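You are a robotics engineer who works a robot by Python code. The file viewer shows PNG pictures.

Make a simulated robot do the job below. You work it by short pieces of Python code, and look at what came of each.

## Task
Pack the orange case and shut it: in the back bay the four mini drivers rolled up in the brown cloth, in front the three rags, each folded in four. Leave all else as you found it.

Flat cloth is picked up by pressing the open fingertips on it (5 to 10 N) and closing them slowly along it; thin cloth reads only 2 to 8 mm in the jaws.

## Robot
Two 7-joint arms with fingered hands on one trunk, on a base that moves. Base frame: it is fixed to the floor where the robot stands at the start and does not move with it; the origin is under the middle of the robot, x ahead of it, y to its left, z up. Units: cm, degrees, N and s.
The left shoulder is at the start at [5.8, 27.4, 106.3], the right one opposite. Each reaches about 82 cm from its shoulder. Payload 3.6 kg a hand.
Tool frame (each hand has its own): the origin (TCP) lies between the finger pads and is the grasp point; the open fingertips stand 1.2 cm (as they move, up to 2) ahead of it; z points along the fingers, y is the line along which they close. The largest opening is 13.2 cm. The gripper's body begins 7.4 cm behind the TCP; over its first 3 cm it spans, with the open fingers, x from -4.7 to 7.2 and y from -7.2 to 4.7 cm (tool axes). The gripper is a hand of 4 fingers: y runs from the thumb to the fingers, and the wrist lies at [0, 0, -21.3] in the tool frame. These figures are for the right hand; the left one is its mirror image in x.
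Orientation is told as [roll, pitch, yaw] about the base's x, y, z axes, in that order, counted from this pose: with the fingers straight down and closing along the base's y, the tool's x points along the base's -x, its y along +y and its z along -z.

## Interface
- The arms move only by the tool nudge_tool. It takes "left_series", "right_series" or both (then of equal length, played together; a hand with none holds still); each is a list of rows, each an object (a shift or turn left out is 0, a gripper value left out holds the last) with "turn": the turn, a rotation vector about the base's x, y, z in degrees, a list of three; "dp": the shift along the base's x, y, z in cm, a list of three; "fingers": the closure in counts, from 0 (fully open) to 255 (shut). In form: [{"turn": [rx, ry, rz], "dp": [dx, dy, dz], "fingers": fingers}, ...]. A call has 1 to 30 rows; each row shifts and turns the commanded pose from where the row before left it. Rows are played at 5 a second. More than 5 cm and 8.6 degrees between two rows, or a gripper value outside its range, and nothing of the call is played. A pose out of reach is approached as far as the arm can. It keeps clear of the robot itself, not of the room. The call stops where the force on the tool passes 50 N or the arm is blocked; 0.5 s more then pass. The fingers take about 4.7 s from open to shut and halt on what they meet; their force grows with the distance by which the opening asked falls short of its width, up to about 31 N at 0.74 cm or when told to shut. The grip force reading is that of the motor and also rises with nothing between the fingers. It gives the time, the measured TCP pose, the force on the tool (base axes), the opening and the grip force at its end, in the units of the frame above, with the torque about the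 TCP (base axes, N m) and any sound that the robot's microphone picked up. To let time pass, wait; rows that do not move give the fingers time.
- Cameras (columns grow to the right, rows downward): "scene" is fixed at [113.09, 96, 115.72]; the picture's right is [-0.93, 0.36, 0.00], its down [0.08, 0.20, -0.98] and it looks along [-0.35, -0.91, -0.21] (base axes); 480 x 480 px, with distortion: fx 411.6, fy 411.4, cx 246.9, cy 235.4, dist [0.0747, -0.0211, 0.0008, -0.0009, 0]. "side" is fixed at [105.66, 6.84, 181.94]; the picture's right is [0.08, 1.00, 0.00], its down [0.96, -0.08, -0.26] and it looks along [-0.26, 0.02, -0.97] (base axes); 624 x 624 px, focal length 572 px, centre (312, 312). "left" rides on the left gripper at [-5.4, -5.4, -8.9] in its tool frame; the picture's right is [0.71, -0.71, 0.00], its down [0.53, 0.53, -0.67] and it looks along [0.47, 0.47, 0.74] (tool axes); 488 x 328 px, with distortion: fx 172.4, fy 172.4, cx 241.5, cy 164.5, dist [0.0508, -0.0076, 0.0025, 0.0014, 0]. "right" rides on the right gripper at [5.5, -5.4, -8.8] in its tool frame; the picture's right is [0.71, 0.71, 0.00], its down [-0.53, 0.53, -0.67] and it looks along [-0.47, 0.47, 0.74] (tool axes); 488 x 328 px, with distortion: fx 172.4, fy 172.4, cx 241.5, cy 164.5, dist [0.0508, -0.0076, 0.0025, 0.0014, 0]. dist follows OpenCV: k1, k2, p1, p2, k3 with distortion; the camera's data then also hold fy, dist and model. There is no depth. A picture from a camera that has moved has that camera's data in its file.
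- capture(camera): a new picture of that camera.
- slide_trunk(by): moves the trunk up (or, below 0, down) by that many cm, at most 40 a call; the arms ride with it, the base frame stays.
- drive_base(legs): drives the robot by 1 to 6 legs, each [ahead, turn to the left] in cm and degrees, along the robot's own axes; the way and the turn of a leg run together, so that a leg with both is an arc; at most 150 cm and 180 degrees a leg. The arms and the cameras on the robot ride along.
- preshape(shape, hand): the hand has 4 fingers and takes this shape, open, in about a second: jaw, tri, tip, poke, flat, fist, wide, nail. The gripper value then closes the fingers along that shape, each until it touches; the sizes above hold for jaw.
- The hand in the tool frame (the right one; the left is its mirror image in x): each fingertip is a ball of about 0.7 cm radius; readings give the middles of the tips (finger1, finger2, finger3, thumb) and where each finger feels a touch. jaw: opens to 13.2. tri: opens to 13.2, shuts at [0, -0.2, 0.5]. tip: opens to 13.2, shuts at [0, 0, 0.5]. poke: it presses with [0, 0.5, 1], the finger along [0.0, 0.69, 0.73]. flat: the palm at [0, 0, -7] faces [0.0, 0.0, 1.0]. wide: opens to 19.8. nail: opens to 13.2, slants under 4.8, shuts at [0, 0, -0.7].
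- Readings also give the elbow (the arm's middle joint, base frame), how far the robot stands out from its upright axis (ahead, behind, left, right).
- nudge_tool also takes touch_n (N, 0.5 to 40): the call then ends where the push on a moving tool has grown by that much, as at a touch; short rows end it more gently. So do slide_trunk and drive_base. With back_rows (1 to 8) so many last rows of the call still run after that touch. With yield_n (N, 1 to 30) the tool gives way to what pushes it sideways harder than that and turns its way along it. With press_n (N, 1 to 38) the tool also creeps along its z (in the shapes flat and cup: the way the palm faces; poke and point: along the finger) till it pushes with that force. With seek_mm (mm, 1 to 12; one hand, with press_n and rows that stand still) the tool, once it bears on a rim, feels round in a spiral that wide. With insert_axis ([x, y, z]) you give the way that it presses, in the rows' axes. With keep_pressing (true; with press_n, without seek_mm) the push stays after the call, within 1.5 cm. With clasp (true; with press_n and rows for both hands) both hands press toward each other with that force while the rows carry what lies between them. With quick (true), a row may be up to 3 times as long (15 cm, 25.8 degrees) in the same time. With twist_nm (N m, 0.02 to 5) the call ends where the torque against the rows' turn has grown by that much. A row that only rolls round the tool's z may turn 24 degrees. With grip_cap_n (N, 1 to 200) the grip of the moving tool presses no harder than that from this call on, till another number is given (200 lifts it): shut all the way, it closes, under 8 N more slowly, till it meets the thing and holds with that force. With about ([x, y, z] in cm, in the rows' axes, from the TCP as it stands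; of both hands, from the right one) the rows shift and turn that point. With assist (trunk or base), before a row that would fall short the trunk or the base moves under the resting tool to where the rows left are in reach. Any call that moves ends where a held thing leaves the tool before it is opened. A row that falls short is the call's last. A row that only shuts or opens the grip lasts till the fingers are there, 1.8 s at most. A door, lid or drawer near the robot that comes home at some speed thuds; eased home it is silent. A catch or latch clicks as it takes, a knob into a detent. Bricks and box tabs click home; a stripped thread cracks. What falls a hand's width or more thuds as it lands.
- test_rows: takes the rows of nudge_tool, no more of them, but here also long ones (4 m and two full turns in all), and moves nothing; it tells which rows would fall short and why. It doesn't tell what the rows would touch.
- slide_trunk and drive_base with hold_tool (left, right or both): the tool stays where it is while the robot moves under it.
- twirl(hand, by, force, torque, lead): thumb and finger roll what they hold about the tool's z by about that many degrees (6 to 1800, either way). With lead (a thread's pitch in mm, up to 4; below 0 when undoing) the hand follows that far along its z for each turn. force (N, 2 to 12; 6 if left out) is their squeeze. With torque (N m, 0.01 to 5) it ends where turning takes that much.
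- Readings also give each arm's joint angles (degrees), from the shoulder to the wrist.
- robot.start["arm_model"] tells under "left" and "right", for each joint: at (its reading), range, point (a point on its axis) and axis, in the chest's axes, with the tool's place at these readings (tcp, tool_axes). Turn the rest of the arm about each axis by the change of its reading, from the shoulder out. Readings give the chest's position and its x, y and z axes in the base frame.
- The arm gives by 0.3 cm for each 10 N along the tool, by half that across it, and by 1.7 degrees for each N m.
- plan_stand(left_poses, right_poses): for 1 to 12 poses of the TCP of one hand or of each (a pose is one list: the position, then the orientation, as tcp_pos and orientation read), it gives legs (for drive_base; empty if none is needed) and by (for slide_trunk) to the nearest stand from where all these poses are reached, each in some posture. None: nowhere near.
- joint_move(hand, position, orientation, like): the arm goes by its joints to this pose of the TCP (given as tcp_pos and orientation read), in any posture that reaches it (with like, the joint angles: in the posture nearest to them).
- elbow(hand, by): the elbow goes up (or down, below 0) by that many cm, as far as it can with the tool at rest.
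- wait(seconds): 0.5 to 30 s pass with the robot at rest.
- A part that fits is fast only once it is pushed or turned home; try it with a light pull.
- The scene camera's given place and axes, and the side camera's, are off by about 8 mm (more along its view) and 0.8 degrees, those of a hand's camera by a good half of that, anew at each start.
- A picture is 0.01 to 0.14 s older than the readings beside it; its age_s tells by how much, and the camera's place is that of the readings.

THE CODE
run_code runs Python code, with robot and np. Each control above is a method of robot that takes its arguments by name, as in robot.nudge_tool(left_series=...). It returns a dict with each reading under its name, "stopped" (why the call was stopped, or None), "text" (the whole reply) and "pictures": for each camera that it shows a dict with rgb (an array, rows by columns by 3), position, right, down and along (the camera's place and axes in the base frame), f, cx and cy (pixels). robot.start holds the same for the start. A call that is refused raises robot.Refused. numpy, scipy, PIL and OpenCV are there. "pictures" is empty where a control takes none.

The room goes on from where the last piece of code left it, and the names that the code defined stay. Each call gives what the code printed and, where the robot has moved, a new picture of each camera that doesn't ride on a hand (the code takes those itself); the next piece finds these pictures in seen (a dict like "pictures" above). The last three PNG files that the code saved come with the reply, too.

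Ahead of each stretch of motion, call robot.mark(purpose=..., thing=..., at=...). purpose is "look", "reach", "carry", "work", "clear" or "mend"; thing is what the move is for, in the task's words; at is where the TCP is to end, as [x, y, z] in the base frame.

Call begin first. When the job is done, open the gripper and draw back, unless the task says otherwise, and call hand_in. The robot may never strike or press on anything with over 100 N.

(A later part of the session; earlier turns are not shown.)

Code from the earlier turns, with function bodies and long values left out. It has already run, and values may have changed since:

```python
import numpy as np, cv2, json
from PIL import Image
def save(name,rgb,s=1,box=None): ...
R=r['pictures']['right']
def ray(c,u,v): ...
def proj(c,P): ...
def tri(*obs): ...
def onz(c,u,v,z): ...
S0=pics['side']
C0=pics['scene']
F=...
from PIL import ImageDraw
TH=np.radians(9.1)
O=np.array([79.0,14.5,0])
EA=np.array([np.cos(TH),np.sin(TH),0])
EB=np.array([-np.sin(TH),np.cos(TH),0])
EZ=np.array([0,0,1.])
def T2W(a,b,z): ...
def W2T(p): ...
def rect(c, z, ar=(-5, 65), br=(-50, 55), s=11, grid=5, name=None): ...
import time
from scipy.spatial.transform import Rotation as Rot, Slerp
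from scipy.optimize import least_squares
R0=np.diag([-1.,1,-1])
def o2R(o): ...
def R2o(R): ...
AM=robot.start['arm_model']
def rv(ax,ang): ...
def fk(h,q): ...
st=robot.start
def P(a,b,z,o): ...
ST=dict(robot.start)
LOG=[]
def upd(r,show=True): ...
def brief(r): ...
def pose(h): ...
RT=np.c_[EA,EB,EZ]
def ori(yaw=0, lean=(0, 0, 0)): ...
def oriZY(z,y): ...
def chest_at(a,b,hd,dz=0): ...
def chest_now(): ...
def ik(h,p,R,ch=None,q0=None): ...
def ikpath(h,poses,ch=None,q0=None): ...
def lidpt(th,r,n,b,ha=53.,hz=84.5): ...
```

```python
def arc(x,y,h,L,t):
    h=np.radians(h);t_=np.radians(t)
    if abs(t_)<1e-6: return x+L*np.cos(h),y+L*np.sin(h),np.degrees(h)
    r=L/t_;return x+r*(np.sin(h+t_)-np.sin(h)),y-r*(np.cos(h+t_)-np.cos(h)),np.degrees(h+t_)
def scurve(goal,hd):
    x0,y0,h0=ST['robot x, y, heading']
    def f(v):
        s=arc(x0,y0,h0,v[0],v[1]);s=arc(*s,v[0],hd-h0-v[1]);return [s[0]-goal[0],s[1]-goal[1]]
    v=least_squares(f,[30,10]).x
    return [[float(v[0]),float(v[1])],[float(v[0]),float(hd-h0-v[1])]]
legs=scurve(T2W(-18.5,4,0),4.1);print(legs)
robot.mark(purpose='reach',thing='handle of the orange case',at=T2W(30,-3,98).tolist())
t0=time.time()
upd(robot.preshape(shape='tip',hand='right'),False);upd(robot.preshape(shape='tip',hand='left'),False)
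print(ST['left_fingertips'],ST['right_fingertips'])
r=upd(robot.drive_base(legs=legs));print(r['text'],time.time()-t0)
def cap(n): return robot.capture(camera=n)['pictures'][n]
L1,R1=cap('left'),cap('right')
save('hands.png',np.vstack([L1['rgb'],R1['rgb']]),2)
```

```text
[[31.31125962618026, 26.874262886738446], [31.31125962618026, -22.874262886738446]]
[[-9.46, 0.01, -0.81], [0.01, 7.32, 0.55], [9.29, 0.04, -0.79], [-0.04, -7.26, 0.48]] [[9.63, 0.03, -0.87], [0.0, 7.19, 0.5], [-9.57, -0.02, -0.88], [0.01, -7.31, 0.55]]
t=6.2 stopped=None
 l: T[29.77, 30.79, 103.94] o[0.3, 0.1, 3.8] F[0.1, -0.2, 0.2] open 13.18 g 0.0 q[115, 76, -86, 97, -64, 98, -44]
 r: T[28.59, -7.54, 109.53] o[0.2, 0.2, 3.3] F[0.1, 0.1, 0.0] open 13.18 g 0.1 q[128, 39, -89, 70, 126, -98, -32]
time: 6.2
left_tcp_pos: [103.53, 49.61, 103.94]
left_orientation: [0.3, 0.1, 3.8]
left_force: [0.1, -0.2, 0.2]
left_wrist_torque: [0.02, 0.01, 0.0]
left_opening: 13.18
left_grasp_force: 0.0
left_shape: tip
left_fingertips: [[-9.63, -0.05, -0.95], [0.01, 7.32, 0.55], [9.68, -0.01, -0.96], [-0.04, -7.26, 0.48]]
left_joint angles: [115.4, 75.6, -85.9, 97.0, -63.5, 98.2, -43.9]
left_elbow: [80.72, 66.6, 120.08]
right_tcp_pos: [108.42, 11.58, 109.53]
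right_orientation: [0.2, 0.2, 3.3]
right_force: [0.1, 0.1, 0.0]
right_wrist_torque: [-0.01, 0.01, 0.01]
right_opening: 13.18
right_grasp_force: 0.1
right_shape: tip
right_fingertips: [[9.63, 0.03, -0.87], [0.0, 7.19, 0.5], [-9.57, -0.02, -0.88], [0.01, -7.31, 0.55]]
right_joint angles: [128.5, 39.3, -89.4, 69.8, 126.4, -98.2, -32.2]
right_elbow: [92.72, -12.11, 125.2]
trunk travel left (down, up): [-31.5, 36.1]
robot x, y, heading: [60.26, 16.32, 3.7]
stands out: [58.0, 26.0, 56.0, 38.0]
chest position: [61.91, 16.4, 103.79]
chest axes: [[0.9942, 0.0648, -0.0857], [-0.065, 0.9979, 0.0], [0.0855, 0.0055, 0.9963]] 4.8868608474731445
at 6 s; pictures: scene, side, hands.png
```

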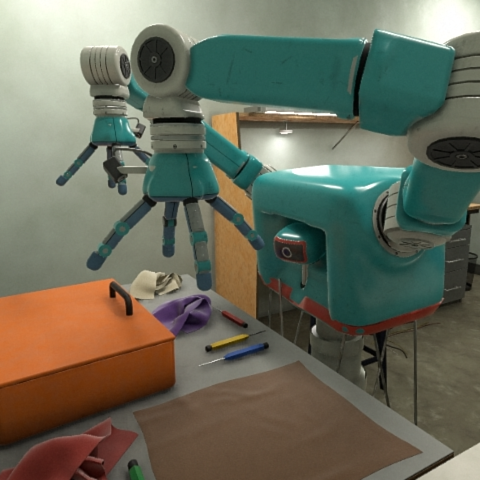

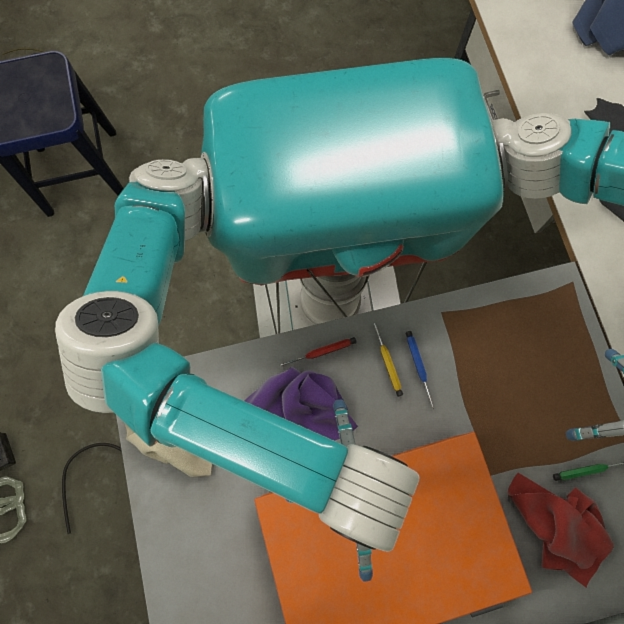

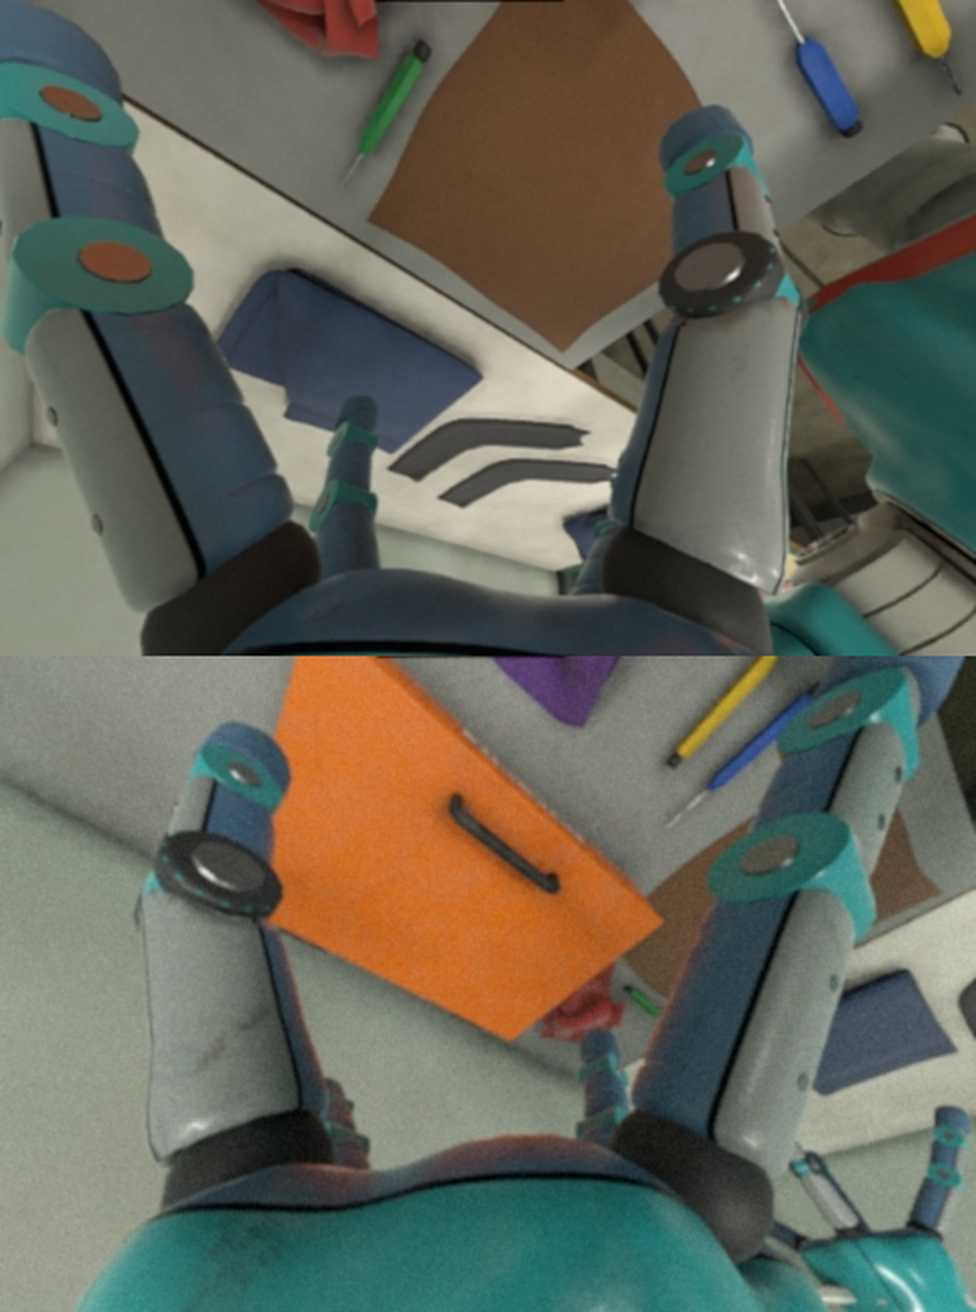

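```python
S1,C1=seen['side'],seen['scene']
ST1=dict(ST)
def montage(items,name,half=12,s=7,cols=7):
    # items: (label,cam,u,v)
    n=len(items);w=2*half*s;rows=(n+cols-1)//cols
    M=Image.new('RGB',(cols*(w+4),rows*(w+16)),(0,0,0));d=ImageDraw.Draw(M,'RGBA')
    for i,(lab,c,u,v) in enumerate(items):
        u0,v0=round(u),round(v)
        A=np.array([[1/s,0,u0-half+0.5/s],[0,1/s,v0-half+0.5/s]])
        im=cv2.warpAffine(np.asarray(c['rgb']).astype(np.uint8),A,(w,w),flags=cv2.INTER_CUBIC|cv2.WARP_INVERSE_MAP)
        x,y=(i%cols)*(w+4),(i//cols)*(w+16)
        M.paste(Image.fromarray(im),(x,y+14));d.text((x+2,y+1),f'{lab} {u:.1f},{v:.1f}',fill=(255,255,0))
        cx,cy=x+w/2+(u-u0)*s,y+14+w/2+(v-v0)*s
        d.line([(cx-5,cy),(cx+5,cy)],fill=(0,255,255,255));d.line([(cx,cy-5),(cx,cy+5)],fill=(0,255,255,255))
        for k in(-10,-5,5,10):
            d.ellipse([cx+k*s-1,cy-1,cx+k*s+1,cy+1],fill=(0,255,255));d.ellipse([cx-1,cy+k*s-1,cx+1,cy+k*s+1],fill=(0,255,255))
    M.save(name)
CAM={'S':S0,'C':C0,'L':L1,'R':R1}
OBS={}
for k,(a,b) in F.items():
    OBS[k]={'S':(a[0]/2-.25,a[1]/2-.25),'C':(b[0]/2.5-.3,b[1]/2.5-.3)}
def l2(u,v):return(u/2-.25,v/2-.25)
def r2(u,v):return(u/2-.25,(v-656)/2-.25)
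OBS['grncap']['L']=l2(421,50);OBS['blucap']['L']=l2(849,126);OBS['clB']['L']=l2(561,352);OBS['yeltip']['L']=l2(960,95)
OBS['lidL']['R']=r2(663,921);OBS['yelcap']['R']=r2(675,761);OBS['blutip']['R']=r2(667,827);OBS['clA']['R']=r2(941,893);OBS['grncap']['R']=r2(628,990)
OBS['lidBL']={'S':(530.8,592.3),'R':r2(514,1041)}
OBS['purp']={'S':(357,426),'R':r2(583,727)}
for k in('hL','hR','redrag'):OBS.pop(k)
it=[(k+':'+c,CAM[c],*uv) for k,o in OBS.items() for c,uv in o.items()]
montage(it,'m.png')
def tipsW(h,st):
    R=o2R(st[h+'_orientation']);return np.array(st[h+'_tcp_pos'])+np.array(st[h+'_fingertips'])@R.T
it=[]
for nm,c,st in(('S0',S0,robot.start),('C0',C0,robot.start),('S1',S1,ST1),('C1',C1,ST1)):
    for h in('left','right'):
        for i,uv in enumerate(proj(c,tipsW(h,st))):
            if 5<uv[0]<c['rgb'].shape[1]-5 and 5<uv[1]<c['rgb'].shape[0]-5: it.append((f'{nm}{h[0]}{i}',c,*uv))
montage(it,'m2.png',half=14,s=6)
```

```text
at 6 s; pictures: m.png, m2.png
```

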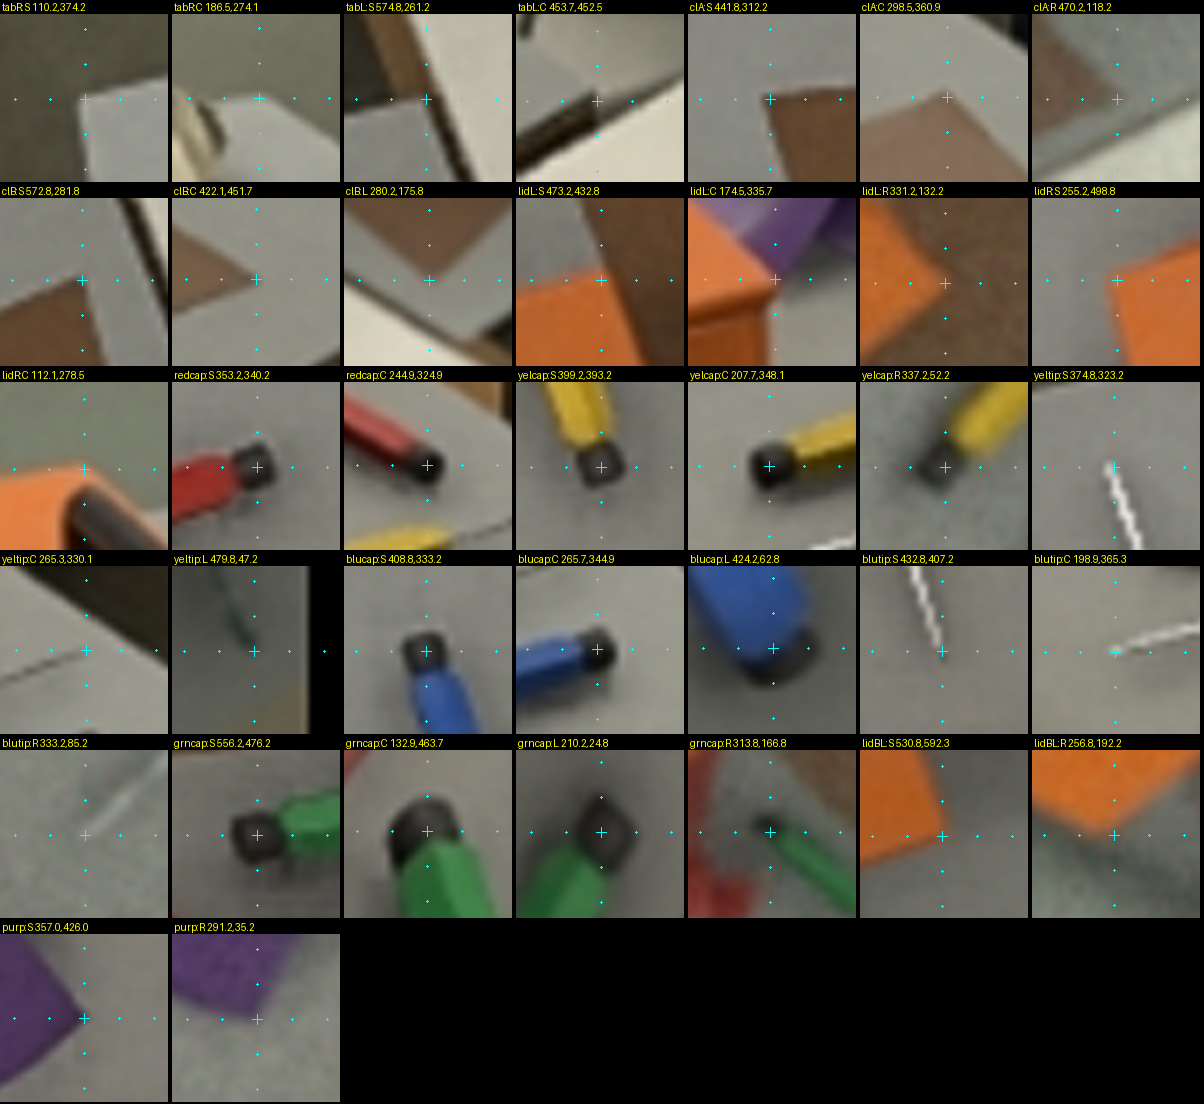

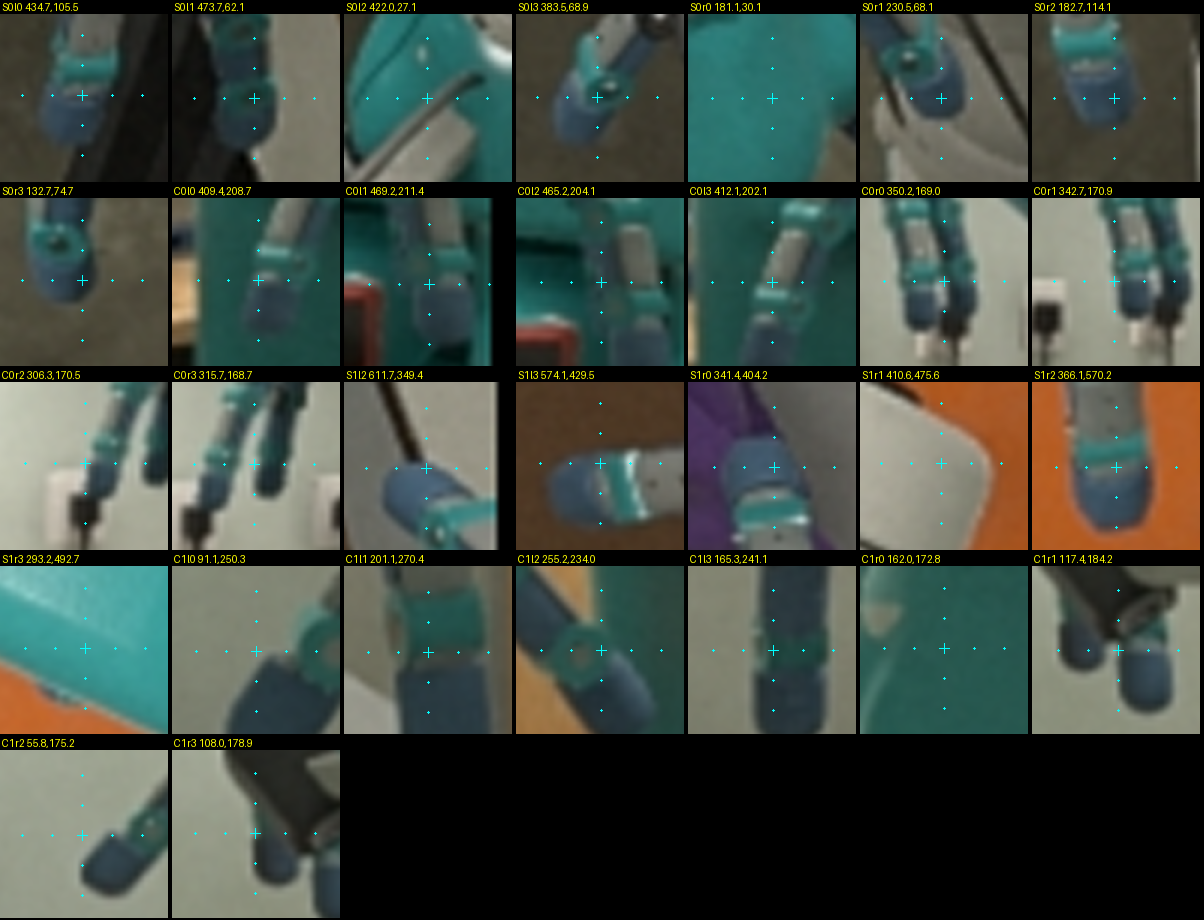

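```python
def adj(k,c,du,dv): u,v=OBS[k][c];OBS[k][c]=(u+du,v+dv)
adj('tabR','S',-.7,-.5);adj('tabR','C',1,-.5);adj('tabL','S',-.5,-.5);adj('tabL','C',-.3,-1.3);adj('clA','S',-1.2,-.5);adj('clA','C',0,-.7);adj('clA','R',-.5,0)
adj('clB','S',0,-.7);adj('clB','C',.5,0);adj('lidL','S',.5,-2);adj('lidL','C',.3,0);adj('lidR','S',-1.6,-1);adj('lidR','C',0,-1)
adj('redcap','S',-.5,-.2);adj('redcap','C',-.3,0);adj('yelcap','S',-.3,-.3);adj('yelcap','C',.5,0);adj('yelcap','R',-.7,0);adj('yeltip','S',-.7,-.7);adj('blucap','S',-.3,0);adj('blucap','C',-.3,-.3)
adj('blutip','C',-.5,-.2);adj('blutip','R',.7,-.3);adj('grncap','S',.3,.4);adj('grncap','C',-.5,.5);adj('grncap','L',.3,.5);adj('grncap','R',-.7,-.8);adj('lidBL','S',1,0);adj('lidBL','R',-1.3,.3);adj('purp','S',.3,0)
TO={'S0l0':(-1.5,3.5),'S0l1':(-1.5,3.5),'S0l3':(-3,3.3),'S0r1':(-.7,-1),'S0r2':(-1.5,0),'S0r3':(-3,-1),'C0l0':(1.8,5),'C0l1':(2.5,6),'C0r0':(2.5,3.5),'C0r1':(3.3,3.3),'C0r2':(2.8,3.3),'C0r3':(2.5,3),'S1l2':(-2,4),'S1l3':(-3,4.5),'S1r0':(-2,1),'S1r2':(-.5,4),'C1l0':(3,11),'C1l2':(3.5,9),'C1l3':(3,9),'C1r1':(4.5,6),'C1r2':(4.3,5.7),'C1r3':(3.5,5)}
TOBS=[]
for k,o in TO.items():
    st=robot.start if k[1]=='0' else ST1;h='left' if k[2]=='l' else 'right';Pw=tipsW(h,st)[int(k[3])]
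    TOBS.append((k[0],k[1:3],Pw,proj(CAM[k[0]],Pw)[0]+o))
def corr(c,d):
    # d: shift and turn in the camera's own axes
    M=np.c_[c['right'],c['down'],c['along']];M2=M@Rot.from_rotvec(np.radians(d[3:])).as_matrix()
    e=dict(c);e['position']=np.array(c['position'])+M@d[:3];e['right'],e['down'],e['along']=M2.T;return e
names=list(OBS);P0=np.array([tri(*[(CAM[c],*uv) for c,uv in OBS[k].items()])[0] for k in names])
HK=['0l','0r','1l','1r']
onT={'tabR':0,'tabL':0,'clA':.2,'clB':.2,'redcap':.7,'yelcap':.7,'blucap':.7,'grncap':.7,'yeltip':.7,'blutip':.7}
def res(x):
    D={c:x[6*i:6*i+6] for i,c in enumerate('SCLR')};H={k:x[24+3*i:27+3*i] for i,k in enumerate(HK)};zt,zl=x[36:38];Pp=x[38:].reshape(-1,3)
    cs={c:corr(CAM[c],D[c]) for c in D};cs['L']['position']=cs['L']['position']+H['1l'];cs['R']['position']=cs['R']['position']+H['1r'];r=[]
    for k,p in zip(names,Pp):
        for c,uv in OBS[k].items(): r+=list((proj(cs[c],p)[0]-uv)/0.7)
        if k in onT:r.append((p[2]-zt-onT[k])/.12)
        if k.startswith('lid'):r.append((p[2]-zl)/.1)
    for c,hk,Pw,uv in TOBS:r+=list((proj(cs[c],Pw+H[hk])[0]-uv)/1.0)
    for c in D:
        s=1 if c in'SC' else .55
        r+=list(D[c][:3]/(np.array([.5,.5,.9])*s))+list(D[c][3:]/(.5*s))
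    for k in H:r+=list(H[k]/.25)
    return np.array(r)
sol=least_squares(res,np.r_[np.zeros(36),76,85,P0.ravel()],loss='soft_l1');x=sol.x
print(np.sqrt((res(x)**2).mean()));print(x[:24].reshape(4,6).round(2));print(x[24:36].reshape(4,3).round(2));print('table,lid',x[36:38])
for k,p in zip(names,x[38:].reshape(-1,3)):print(k,W2T(p).round(2))
DC={'side':x[0:6],'scene':x[6:12],'left':x[12:18],'right':x[18:24]}
def cap(n): return corr(robot.capture(camera=n)['pictures'][n],DC[n])
S0c,C0c,R1c,L1c=corr(S0,DC['side']),corr(C0,DC['scene']),corr(R1,DC['right']),corr(L1,DC['left'])
a=rect(S0c,x[37]+3,ar=(22,40),br=(-15,10),s=24,grid=2);b=rect(R1c,x[37]+3,ar=(22,40),br=(-15,10),s=24,grid=2);c=rect(C0c,x[37]+3,ar=(22,40),br=(-15,10),s=24,grid=2)
def hcat(ims,name):
    M=Image.new('RGB',(sum(i.width for i in ims),max(i.height for i in ims)));x=0
    for i in ims:M.paste(i,(x,0));x+=i.width
    M.save(name);return M
hcat([a,b,c],'h.png')
save('c.png',C0['rgb'],8,(90,260,200,400))
```

```text
9.773314542413035
[[ 0.03  0.03  0.59  0.28  0.18 -0.12]
 [-0.23 -0.45  0.16  0.44 -0.21  0.07]
 [ 0.29 -0.3   0.28  0.05 -0.2   0.24]
 [ 0.15  0.16  0.41 -0.63  0.08 -0.45]]
[[ 0.17 -0.12 -0.08]
 [-0.03  0.15  0.32]
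 [ 0.01 -0.12 -0.36]
 [-0.2   0.13  0.05]]
table,lid [77.88192618 86.80271115]
tabR [  0.46 -43.22  77.86]
tabL [-0.1  46.64 77.89]
clA [ 3.57 18.93 78.17]
clB [ 3.65 44.95 78.05]
lidL [25.81 15.35 86.79]
lidR [ 27.47 -21.41  86.81]
redcap [ 4.97  1.26 78.57]
yelcap [16.34  6.84 78.52]
yeltip [ 2.6   5.86 78.65]
blucap [ 6.2  11.55 78.58]
blutip [20.16 11.95 78.54]
grncap [36.57 29.37 78.62]
lidBL [50.72 16.6  86.81]
purp [20.13 -1.81 77.32]
at 6 s; pictures: h.png, c.png
```

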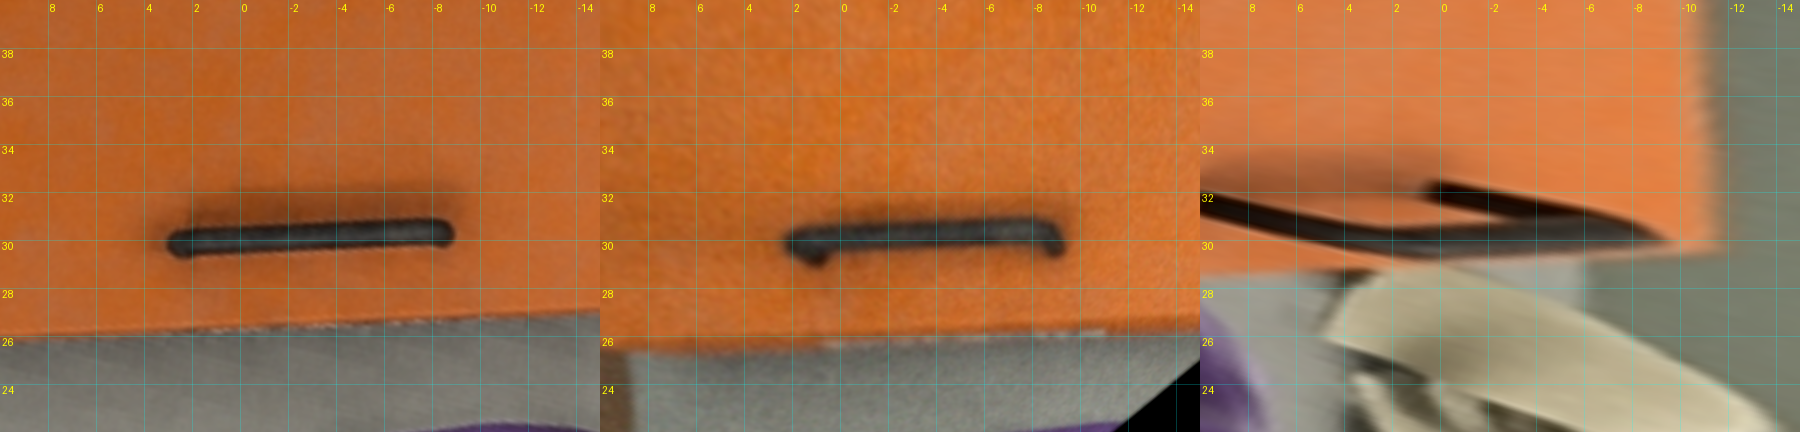

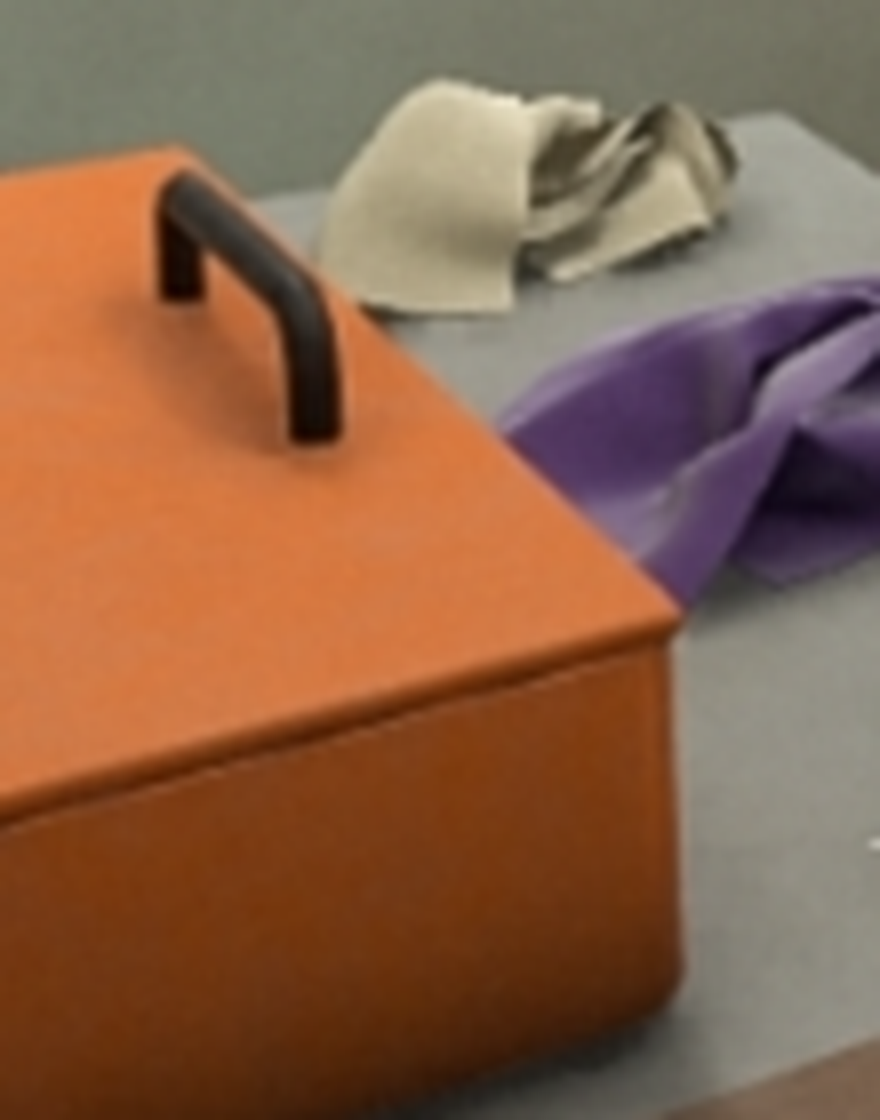

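```python
def report(x):
    cs={c:corr(CAM[c],x[6*i:6*i+6]) for i,c in enumerate('SCLR')}
    cs['L']['position']=cs['L']['position']+x[30:33];cs['R']['position']=cs['R']['position']+x[33:36]
    for k,p in zip(names,x[38:].reshape(-1,3)):
        print(k,W2T(p).round(2),{c:(proj(cs[c],p)[0]-uv).round(1).tolist() for c,uv in OBS[k].items()})
    print([(c+hk,(proj(cs[c],Pw+x[24+3*HK.index(hk):27+3*HK.index(hk)])[0]-uv).round(1).tolist()) for c,hk,Pw,uv in TOBS])
report(x)
```

```text
tabR [  0.46 -43.22  77.86] {'S': [0.1, -0.0], 'C': [-0.1, -0.4]}
tabL [-0.1  46.64 77.89] {'S': [-0.2, 0.4], 'C': [0.2, -0.1]}
clA [ 3.57 18.93 78.17] {'S': [1.5, -0.2], 'C': [0.3, -0.1], 'R': [-28.3, -83.6]}
clB [ 3.65 44.95 78.05] {'S': [0.2, -0.1], 'C': [-0.1, -0.1], 'L': [0.1, 0.0]}
lidL [25.81 15.35 86.79] {'S': [-0.5, 0.4], 'C': [0.1, 0.1], 'R': [0.8, 0.5]}
lidR [ 27.47 -21.41  86.81] {'S': [0.0, 0.3], 'C': [0.5, 0.0]}
redcap [ 4.97  1.26 78.57] {'S': [0.1, -0.0], 'C': [-0.1, -0.1]}
yelcap [16.34  6.84 78.52] {'S': [0.0, 0.2], 'C': [-0.6, -0.2], 'R': [0.9, -0.0]}
yeltip [ 2.6   5.86 78.65] {'S': [-0.5, -0.6], 'C': [-0.3, -0.2], 'L': [-0.6, -0.3]}
blucap [ 6.2  11.55 78.58] {'S': [0.0, 0.2], 'C': [-0.4, 0.5], 'L': [0.4, 0.8]}
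blutip [20.16 11.95 78.54] {'S': [-0.3, -0.1], 'C': [1.6, -0.3], 'R': [-0.8, 1.3]}
grncap [36.57 29.37 78.62] {'S': [0.1, -0.5], 'C': [-0.3, 0.3], 'L': [0.3, -0.5], 'R': [1.8, 0.2]}
lidBL [50.72 16.6  86.81] {'S': [0.1, -0.0], 'R': [-0.1, -0.1]}
purp [20.13 -1.81 77.32] {'S': [0.0, 0.0], 'R': [0.0, -0.0]}
[('S0l', [-0.3, -0.1]), ('S0l', [-0.2, -0.1]), ('S0l', [1.1, -0.2]), ('S0r', [-0.6, 0.4]), ('S0r', [-0.4, -0.5]), ('S0r', [0.7, 0.1]), ('C0l', [0.2, 0.5]), ('C0l', [-0.2, -0.4]), ('C0r', [0.3, -0.1]), ('C0r', [-0.4, 0.1]), ('C0r', [-0.1, 0.2]), ('C0r', [0.1, 0.5]), ('S1l', [-0.4, 0.1]), ('S1l', [0.6, -0.2]), ('S1r', [0.9, 0.7]), ('S1r', [-0.6, -0.4]), ('C1l', [0.5, -0.4]), ('C1l', [-0.6, 0.2]), ('C1l', [-0.1, 0.1]), ('C1r', [-0.4, -0.4]), ('C1r', [-0.1, 0.0]), ('C1r', [0.3, 0.3])]
at 6 s; pictures: none, as the robot has not moved
```

```python
OBS['clB']['R']=OBS['clA'].pop('R')
sol=least_squares(res,x,loss='soft_l1');XB=sol.x;print(np.sqrt((res(XB)**2).mean()),XB[36:38],XB[:24].reshape(4,6).round(2))
DC={'side':XB[0:6],'scene':XB[6:12],'left':XB[12:18],'right':XB[18:24]}
ZT=XB[36]
def cnt(w): return float(np.clip(255*(1-w/13.2),0,255))
def rdiff(A,B): return np.degrees(Rot.from_matrix(B@A.T).as_rotvec())
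from scipy.ndimage import gaussian_filter1d
def plan(spec,v=3.5,w=7.5,blend=0.25,ease=True,nmin=2,start=None):
    # spec: {hand:[(pos,R,opening or None),...]}, all lists of one length; gives rows
    hs=list(spec);K=len(spec[hs[0]]);W={}
    for h in hs:
        p,R=pose(h) if start is None else start[h];W[h]=[(p,R,None)]
        for e in spec[h]:
            W[h].append((W[h][-1][0] if e[0] is None else np.array(e[0],float),W[h][-1][1] if e[1] is None else e[1],e[2] if len(e)>2 else None))
    seg=np.array([max(max(np.linalg.norm(W[h][i+1][0]-W[h][i][0])/v,np.linalg.norm(rdiff(W[h][i][1],W[h][i+1][1]))/w) for h in hs) for i in range(K)])+1e-3
    T=np.r_[0,np.cumsum(seg)];tot=T[-1]
    ra=min(2.0,tot) if ease else 0.
    N=max(nmin,int(np.ceil(tot+ra)))
    tt=np.linspace(0,1,2001);e=ra/(tot+ra) if ease else 0
    vel=np.minimum(1,np.minimum(tt,1-tt)/e) if e>0 else np.ones_like(tt)
    s=np.cumsum(vel);s=(s-s[0])/(s[-1]-s[0])*tot;sk=np.interp(np.arange(N+1)/N,tt,s)
    out={}
    for h in hs:
        g=np.linspace(0,tot,800);Pp=np.array([np.interp(g,T,[q[0][j] for q in W[h]]) for j in range(3)]).T
        if blend>0 and K>1:
            sg=min(blend*2,tot/8)/tot*800;n=int(4*sg)+1
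            ext=np.vstack([2*Pp[0]-Pp[n:0:-1],Pp,2*Pp[-1]-Pp[-2:-n-2:-1]]);Pp=gaussian_filter1d(ext,sg,axis=0)[n:-n]
        ps=np.array([np.interp(sk,g,Pp[:,j]) for j in range(3)]).T;ps[0]=W[h][0][0];ps[-1]=W[h][-1][0]
        Rs=Slerp(T,Rot.from_matrix([q[1] for q in W[h]]))(np.clip(sk,0,tot)).as_matrix()
        rows=[];done=-1
        for k in range(N):
            row={'dp':(ps[k+1]-ps[k]).round(4).tolist(),'turn':rdiff(Rs[k],Rs[k+1]).round(4).tolist()}
            i=min(K-1,int(np.searchsorted(T,sk[k],side='right'))-1)
            for j in range(done+1,i+1):
                if W[h][j+1][2] is not None: row['fingers']=cnt(W[h][j+1][2])
            done=i;rows.append(row)
        out[h+'_series']=rows
    return out
def play(rows,show=True,**kw):
    n=len(next(iter(rows.values())));m=int(np.ceil(n/30));k=int(np.ceil(n/m))
    for i in range(0,n,k):
        r=upd(robot.nudge_tool(**{h:s[i:i+k] for h,s in rows.items()},**kw),False)
        if r['stopped']:break
    if show:brief(r)
    return r
def move(left=None,right=None,v=3.5,w=7.5,blend=.25,ease=True,show=True,nmin=2,**kw):
    spec={h:s for h,s in(('left',left),('right',right)) if s is not None}
    return play(plan(spec,v,w,blend,ease,nmin),show,**kw)
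def test(left=None,right=None,**kw):
    spec={h:s for h,s in(('left',left),('right',right)) if s is not None}
    rows=plan(spec,**kw);n=len(next(iter(rows.values())))
    if n>30: rows=plan(spec,v=3.5*n/26,w=7.5*n/26,ease=False)
    r=robot.test_rows(**rows);print(n,'rows:',r['text']);return r
# case frame
CY=2.6;CF=np.array([26.64,-3.03]);RC=rv([0,0,1],CY)
def C2W(a,b,z): q=RC@np.array([a,b,0.]);return T2W(CF[0]+q[0],CF[1]+q[1],z)
HA,HZ=25.3,86.3
def lid(th,r,n,b):
    t=np.radians(th);return C2W(HA-r*np.cos(t)+n*np.sin(t),b,HZ+r*np.sin(t)+n*np.cos(t))
def lidori(th,z):
    t=np.radians(th);return oriZY(RC@np.array(z,float),RC@np.array([np.sin(t),0,np.cos(t)]))
print(W2T(lid(0,21.85,3.8,0)))
Lw=[(T2W(25,24,103),lidori(30,(.61,-.71,-.35)),4.5)];Rw=[(C2W(3.45,0.1,95),ori(-90+CY),4.5)]
test(left=Lw,right=Rw)
```

```text
0.5865307937516542 [77.86186156 86.84998339] [[ 0.06  0.01  0.59  0.27  0.17 -0.09]
 [-0.26 -0.42  0.17  0.45 -0.19  0.11]
 [ 0.27 -0.31  0.27  0.07 -0.21  0.27]
 [-0.06  0.47  0.35 -0.3   0.4  -0.2 ]]
[30.08644847 -2.87349769 90.1       ]
19 rows: left hand would fall short: row 16 (row 16: joint 4 at its end (1 is at the shoulder); short by 0.7 cm and 7.0 degrees; another posture of the arm reaches the last pose; with assist the robot looks for a place from which the rows are in reach)
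left fingertips at the last pose, as now bent (base frame): [[94.7, 34.9, 106.8], [103.8, 42.6, 109.2], [103.5, 50.5, 100.0], [96.7, 41.1, 96.6]]
right fingertips at the last pose, as now bent (base frame): [[107.1, 25.9, 96.0], [116.1, 18.0, 94.6], [111.0, 7.1, 96.0], [101.9, 15.0, 94.6]]
at 6 s; pictures: scene, side
```

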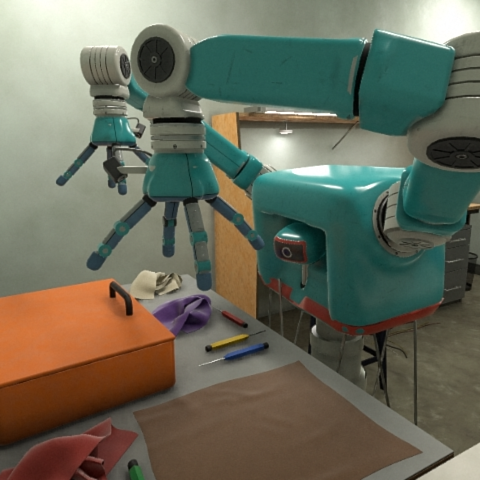

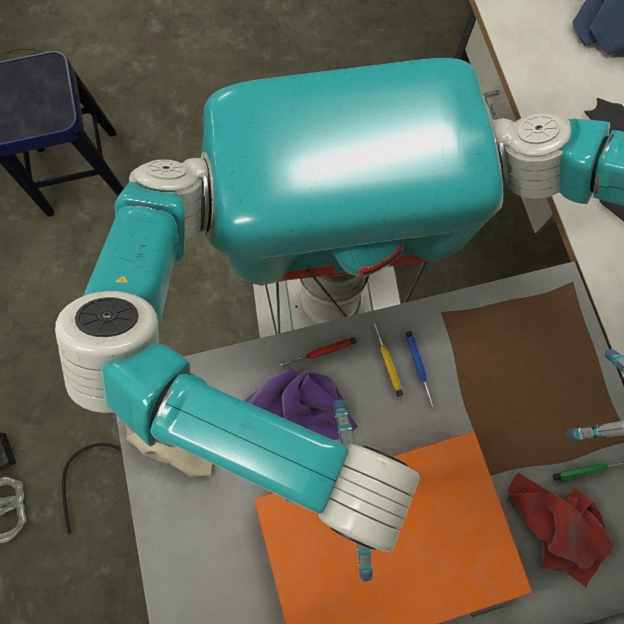

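```python
ZL={30:(.48,-.83,-.28),50:(.45,-.82,-.35),70:(.45,-.82,-.35),90:(.45,-.83,-.33),102:(.45,-.83,-.33)}
Rs=lidori(30,ZL[30]);pf=lid(30,22.3,0.2,16.2)
Lw=[(pf-7.5*Rs[:,2],Rs,4.5)];print(W2T(Lw[0][0]))
test(left=Lw,right=Rw)
test(left=Lw+[(pf,Rs)]+[(lid(t,22.3,.2,16.2),lidori(t,ZL[t])) for t in(50,70,90,102)])
ikpath('left',[(e[0],e[1]) for e in Lw+[(pf,Rs)]+[(lid(t,22.3,.2,16.2),lidori(t,ZL[t])) for t in(50,70,90,102)]])
```

```text
[28.10333945 19.49173713 99.72562425]
20 rows: every row is in reach
left fingertips at the last pose, as now bent (base frame): [[97.3, 32.2, 104.2], [107.5, 38.5, 106.1], [108.7, 45.5, 96.2], [100.3, 37.1, 93.5]]
right fingertips at the last pose, as now bent (base frame): [[107.1, 26.0, 96.1], [116.1, 18.1, 94.7], [111.0, 7.2, 96.1], [101.9, 15.1, 94.7]]
31 rows: every row is in reach
left fingertips at the last pose, as now bent (base frame): [[133.7, 36.3, 117.6], [137.7, 42.1, 107.7], [128.9, 40.5, 99.5], [126.7, 32.5, 108.4]]
l [28.1 19.5 99.7] err 0.0 0.0 [  74   97  -71  137 -139    6  -98] elbow [  1.  60. 112.]
l [32.  13.4 97.6] err 0.0 0.0 [  72   80  -68  129 -145   16  -96] elbow [  9.  57. 107.]
l [ 37.   13.7 103.5] err 0.0 0.0 [  77   75  -59  115  -91   25 -127] elbow [ 11.  55. 108.]
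l [ 43.7  14.  107.3] err 0.0 0.0 [  80   67  -54   96  -75   34 -130] elbow [ 14.  52. 108.]
l [ 51.4  14.3 108.6] err 0.0 0.0 [  83   55  -51   72  -65   42 -130] elbow [ 18.  46. 107.]
l [ 56.   14.5 108.1] err 0.0 0.0 [  87   47  -50   52  -60   48 -130] elbow [ 20.  42. 107.]
at 6 s; pictures: scene, side
```

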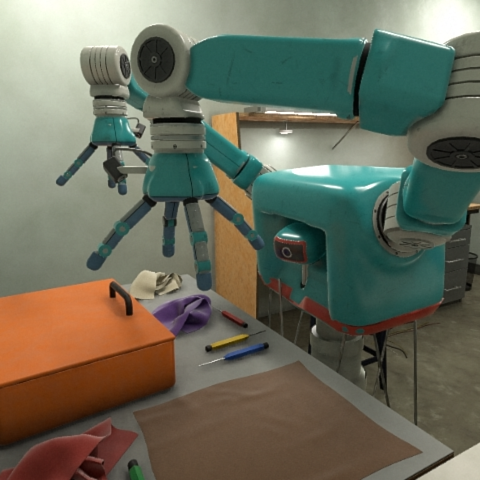

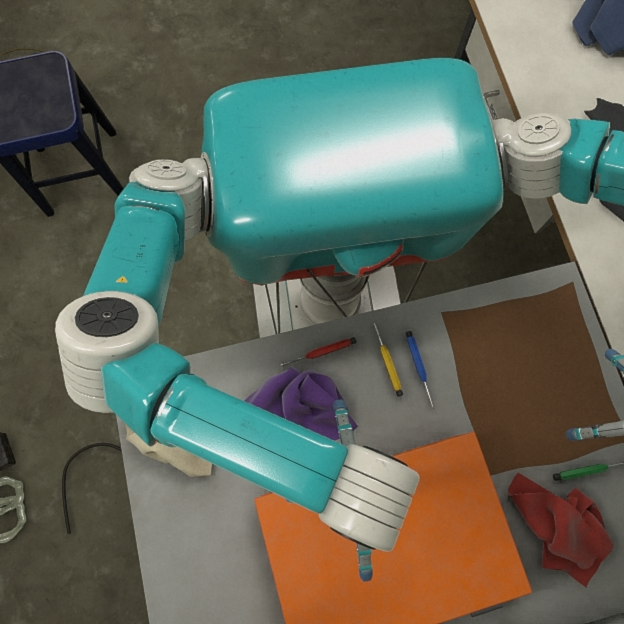

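```python
robot.mark(purpose='reach',thing='handle and lid of the orange case',at=Rw[0][0].tolist())
t0=time.time()
r=move(left=Lw,right=Rw);print(time.time()-t0,ST['right_fingertips'])
def look(name='v.png',cams=('left','right'),s=2,marks=None):
    out={c:cap(c) for c in cams};ims=[]
    for c in cams:
        I=Image.fromarray(out[c]['rgb']);I=I.resize((int(I.width*s),int(I.height*s)),Image.LANCZOS);d=ImageDraw.Draw(I)
        if marks is not None:
            for p in marks:
                if (np.array(p)-out[c]['position'])@out[c]['along']>1:
                    u,v=(proj(out[c],p)[0]+.5)*s;d.ellipse([u-3,v-3,u+3,v+3],outline=(0,255,0),width=2)
        ims.append(I)
    M=Image.new('RGB',(max(i.width for i in ims),sum(i.height for i in ims)));y=0
    for i in ims:M.paste(i,(0,y));y+=i.height
    M.save(name);return out
V=look(marks=[lid(0,21.85,3.8,b) for b in(-5,0,5)]+[C2W(0,18.4,86.85),C2W(25,18.4,86.85),C2W(0,-18.4,86.85)])
```

```text
t=11.3 stopped=None
 l: T[28.03, 19.39, 99.95] o[72.0, -24.5, -130.6] F[0.1, -0.4, 0.1] open 4.55 g 0.2 q[80, 98, -78, 137, -146, 5, -91]
 r: T[30.02, -2.67, 95.16] o[-0.1, 0.1, -78.0] F[0.0, 0.0, 0.1] open 4.39 g 0.0 q[126, 30, -107, 77, 131, -74, 51]
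  left joints allow a turn about the tool's z of: [100.0, -320.0]
  right joints allow a turn about the tool's z of: [140.0, -230.0]
3.819791316986084 [[9.23, -0.08, -0.55], [0.03, 2.87, 0.48], [-9.17, -0.03, -0.58], [-0.02, -2.83, 0.52]]
at 11 s; pictures: scene, side, v.png
```

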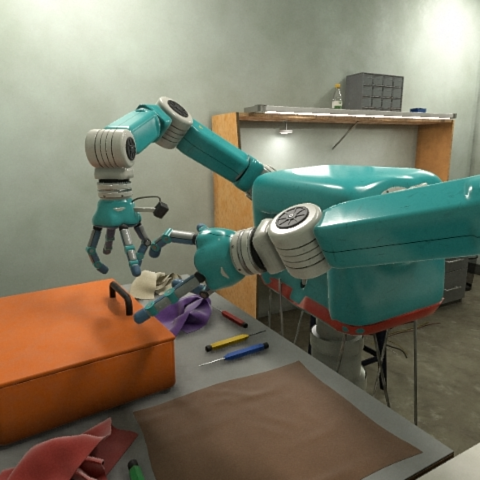

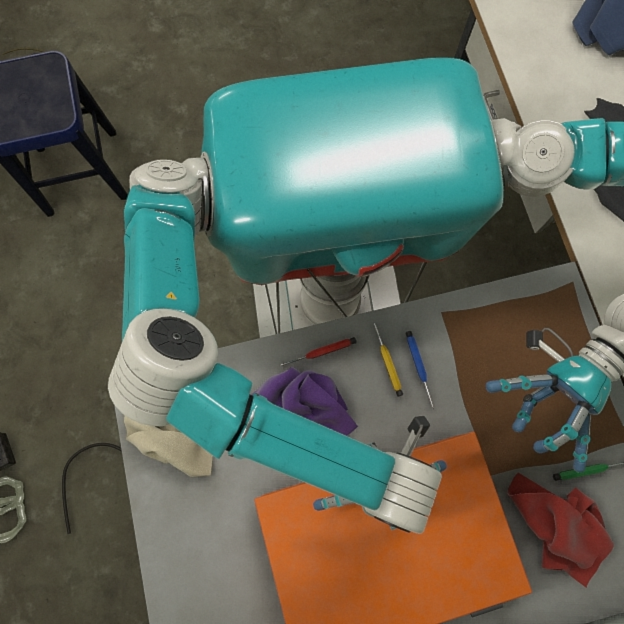

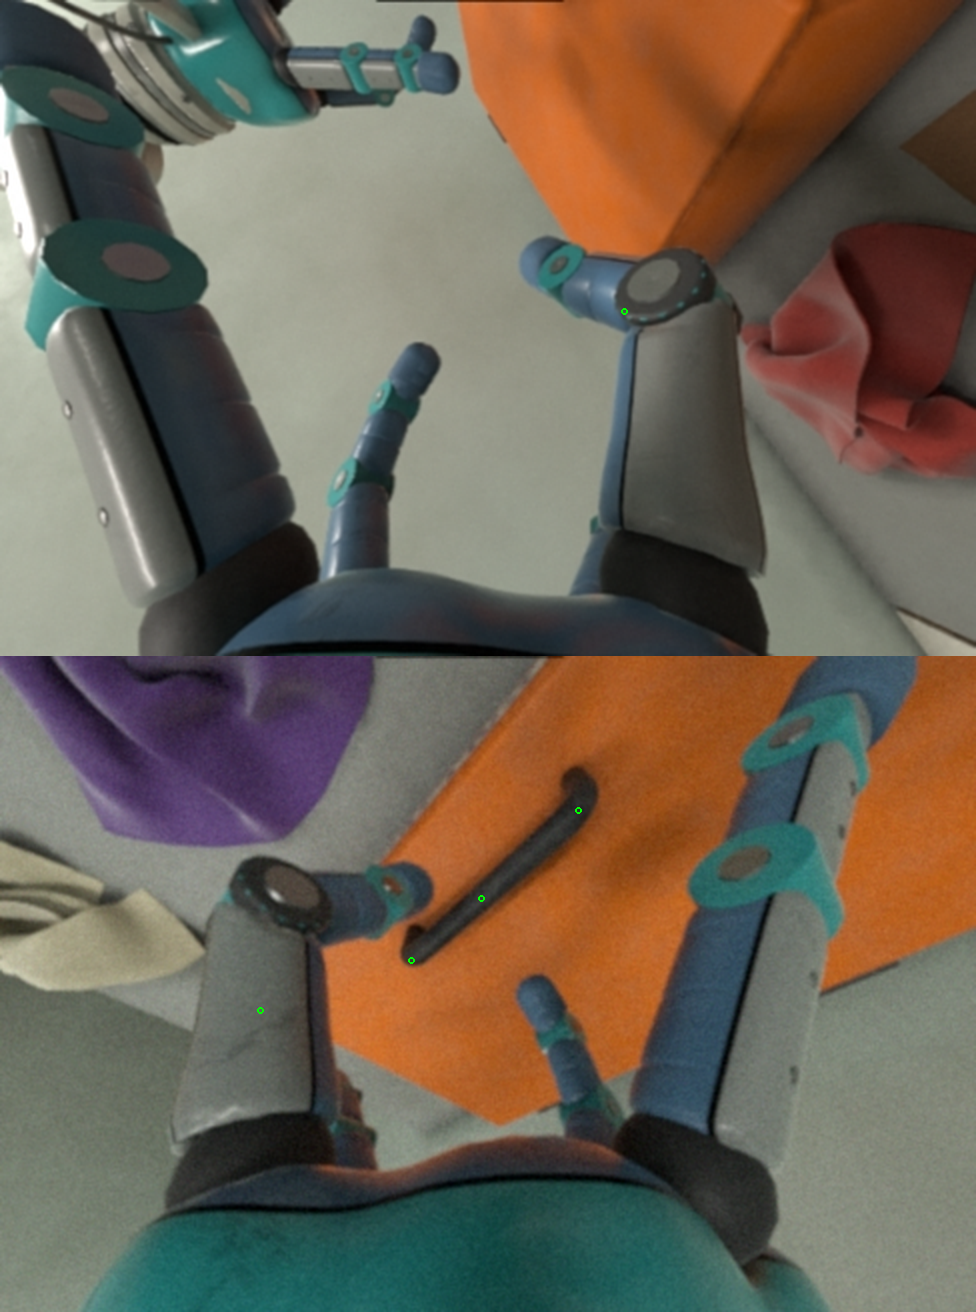

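```python
robot.mark(purpose='reach',thing='handle of the orange case',at=C2W(3.45,0.1,89.5).tolist())
r=move(right=[(C2W(3.45,0.1,89.5),ori(-90+CY),3.6)],v=2)
def grip(h,w,n=2,show=True,**kw):
    hs=[h] if isinstance(h,str) else h
    return upd(robot.nudge_tool(**{k+'_series':[{'fingers':cnt(w)}]+[{'dp':[0,0,0]} for _ in range(n-1)] for k in hs},**kw),show)
r=grip('right',0,3,grip_cap_n=10);print(ST['right_fingertips'])
V=look(cams=('right',))
```

```text
t=12.8 stopped=None
 l: T[28.04, 19.39, 99.92] o[71.9, -24.5, -130.6] F[-0.2, -0.3, 0.3] open 4.55 g 0.1 q[80, 98, -78, 137, -146, 5, -91]
 r: T[30.03, -2.81, 89.49] o[-0.2, 0.0, -78.5] F[0.1, 0.0, -0.2] open 3.52 g 0.1 q[123, 28, -110, 80, 128, -67, 53]
  right joints allow a turn about the tool's z of: [140.0, -230.0]
t=14.9 stopped=None
 l: T[28.1, 19.42, 99.93] o[71.9, -24.6, -130.6] F[0.0, -0.2, 0.0] open 4.55 g 0.1 q[81, 98, -78, 137, -146, 5, -91]
 r: T[30.15, -2.78, 89.32] o[-0.2, 0.0, -78.5] F[2.1, 0.4, 0.0] open 0.05 g 10.1 q[122, 28, -110, 80, 128, -67, 53]
  left_mean force: [-0.03, -0.24, 0.16]
  right_mean force: [0.7, 0.16, 0.0]
  right_touch: [None, [0.01, 0.64, -0.08], None, [0.05, -0.18, -0.16]]
  right joints allow a turn about the tool's z of: [140.0, -230.0]
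[[8.83, -0.04, -0.2], [0.02, 0.64, 0.46], [-8.74, -0.01, -0.14], [0.06, -0.37, 0.36]]
at 15 s; pictures: scene, side, v.png
```

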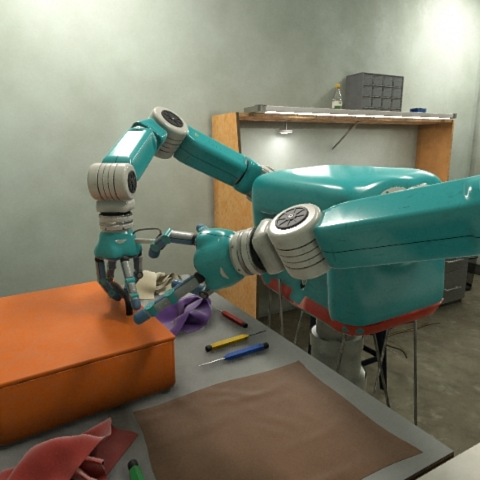

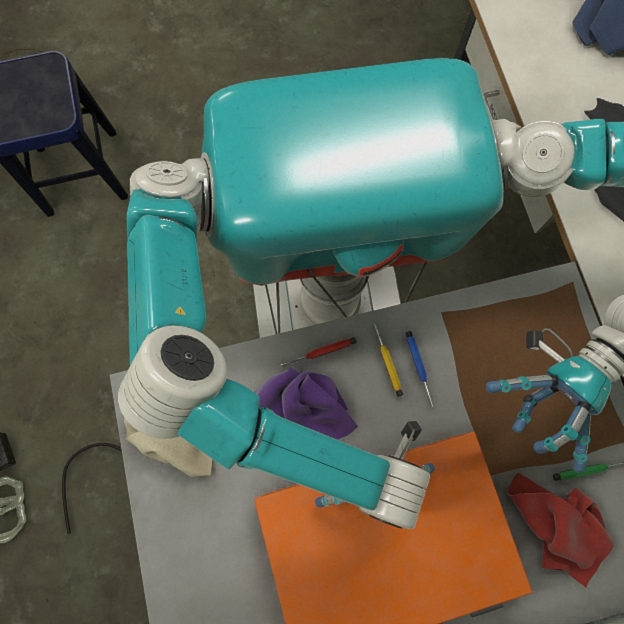

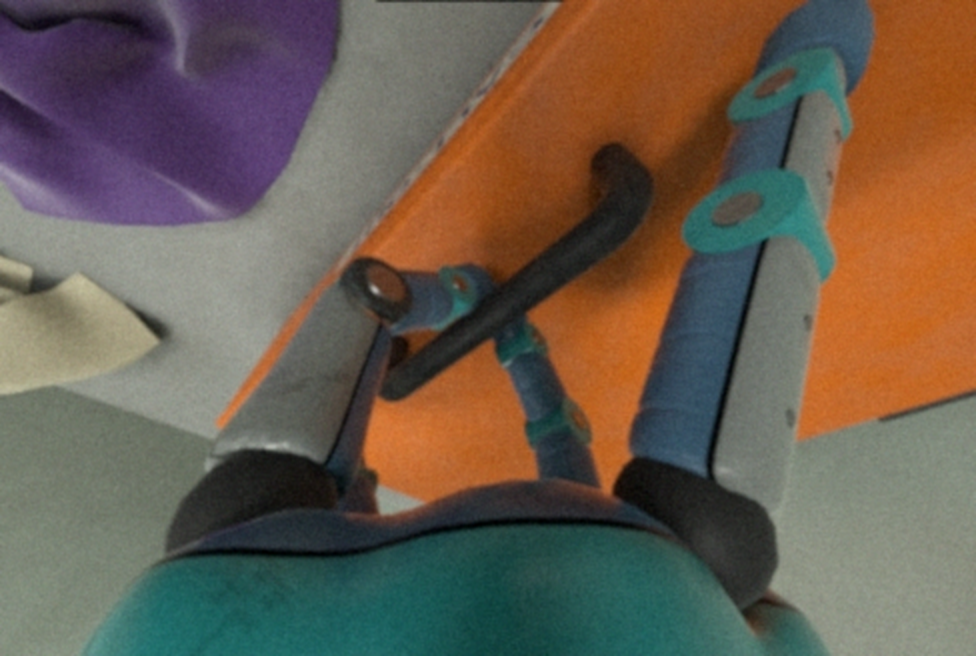

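```python
def hpose(t): return (lid(t,21.8,3.8,0.2)-np.array([0,0,0.65]),ori(-90+CY))
robot.mark(purpose='work',thing='lid of the orange case',at=hpose(30)[0].tolist())
r=move(right=[hpose(t) for t in(3,6)],v=0.8)
V=look(cams=('left',))
```

```text
t=16.3 stopped=None
 l: T[28.12, 19.44, 99.93] o[71.9, -24.6, -130.6] F[0.0, -0.2, -0.3] open 4.55 g 0.1 q[81, 98, -78, 137, -146, 5, -91]
 r: T[30.62, -2.65, 91.83] o[0.0, -0.2, -78.5] F[2.0, 0.3, -8.3] open 0.02 g 10.5 q[124, 28, -108, 77, 129, -71, 52]
  right_touch: [None, [-0.03, 0.68, 0.01], None, [-0.01, -0.22, -0.11]]
  right joints allow a turn about the tool's z of: [140.0, -230.0]
at 16 s; pictures: scene, side, v.png
```

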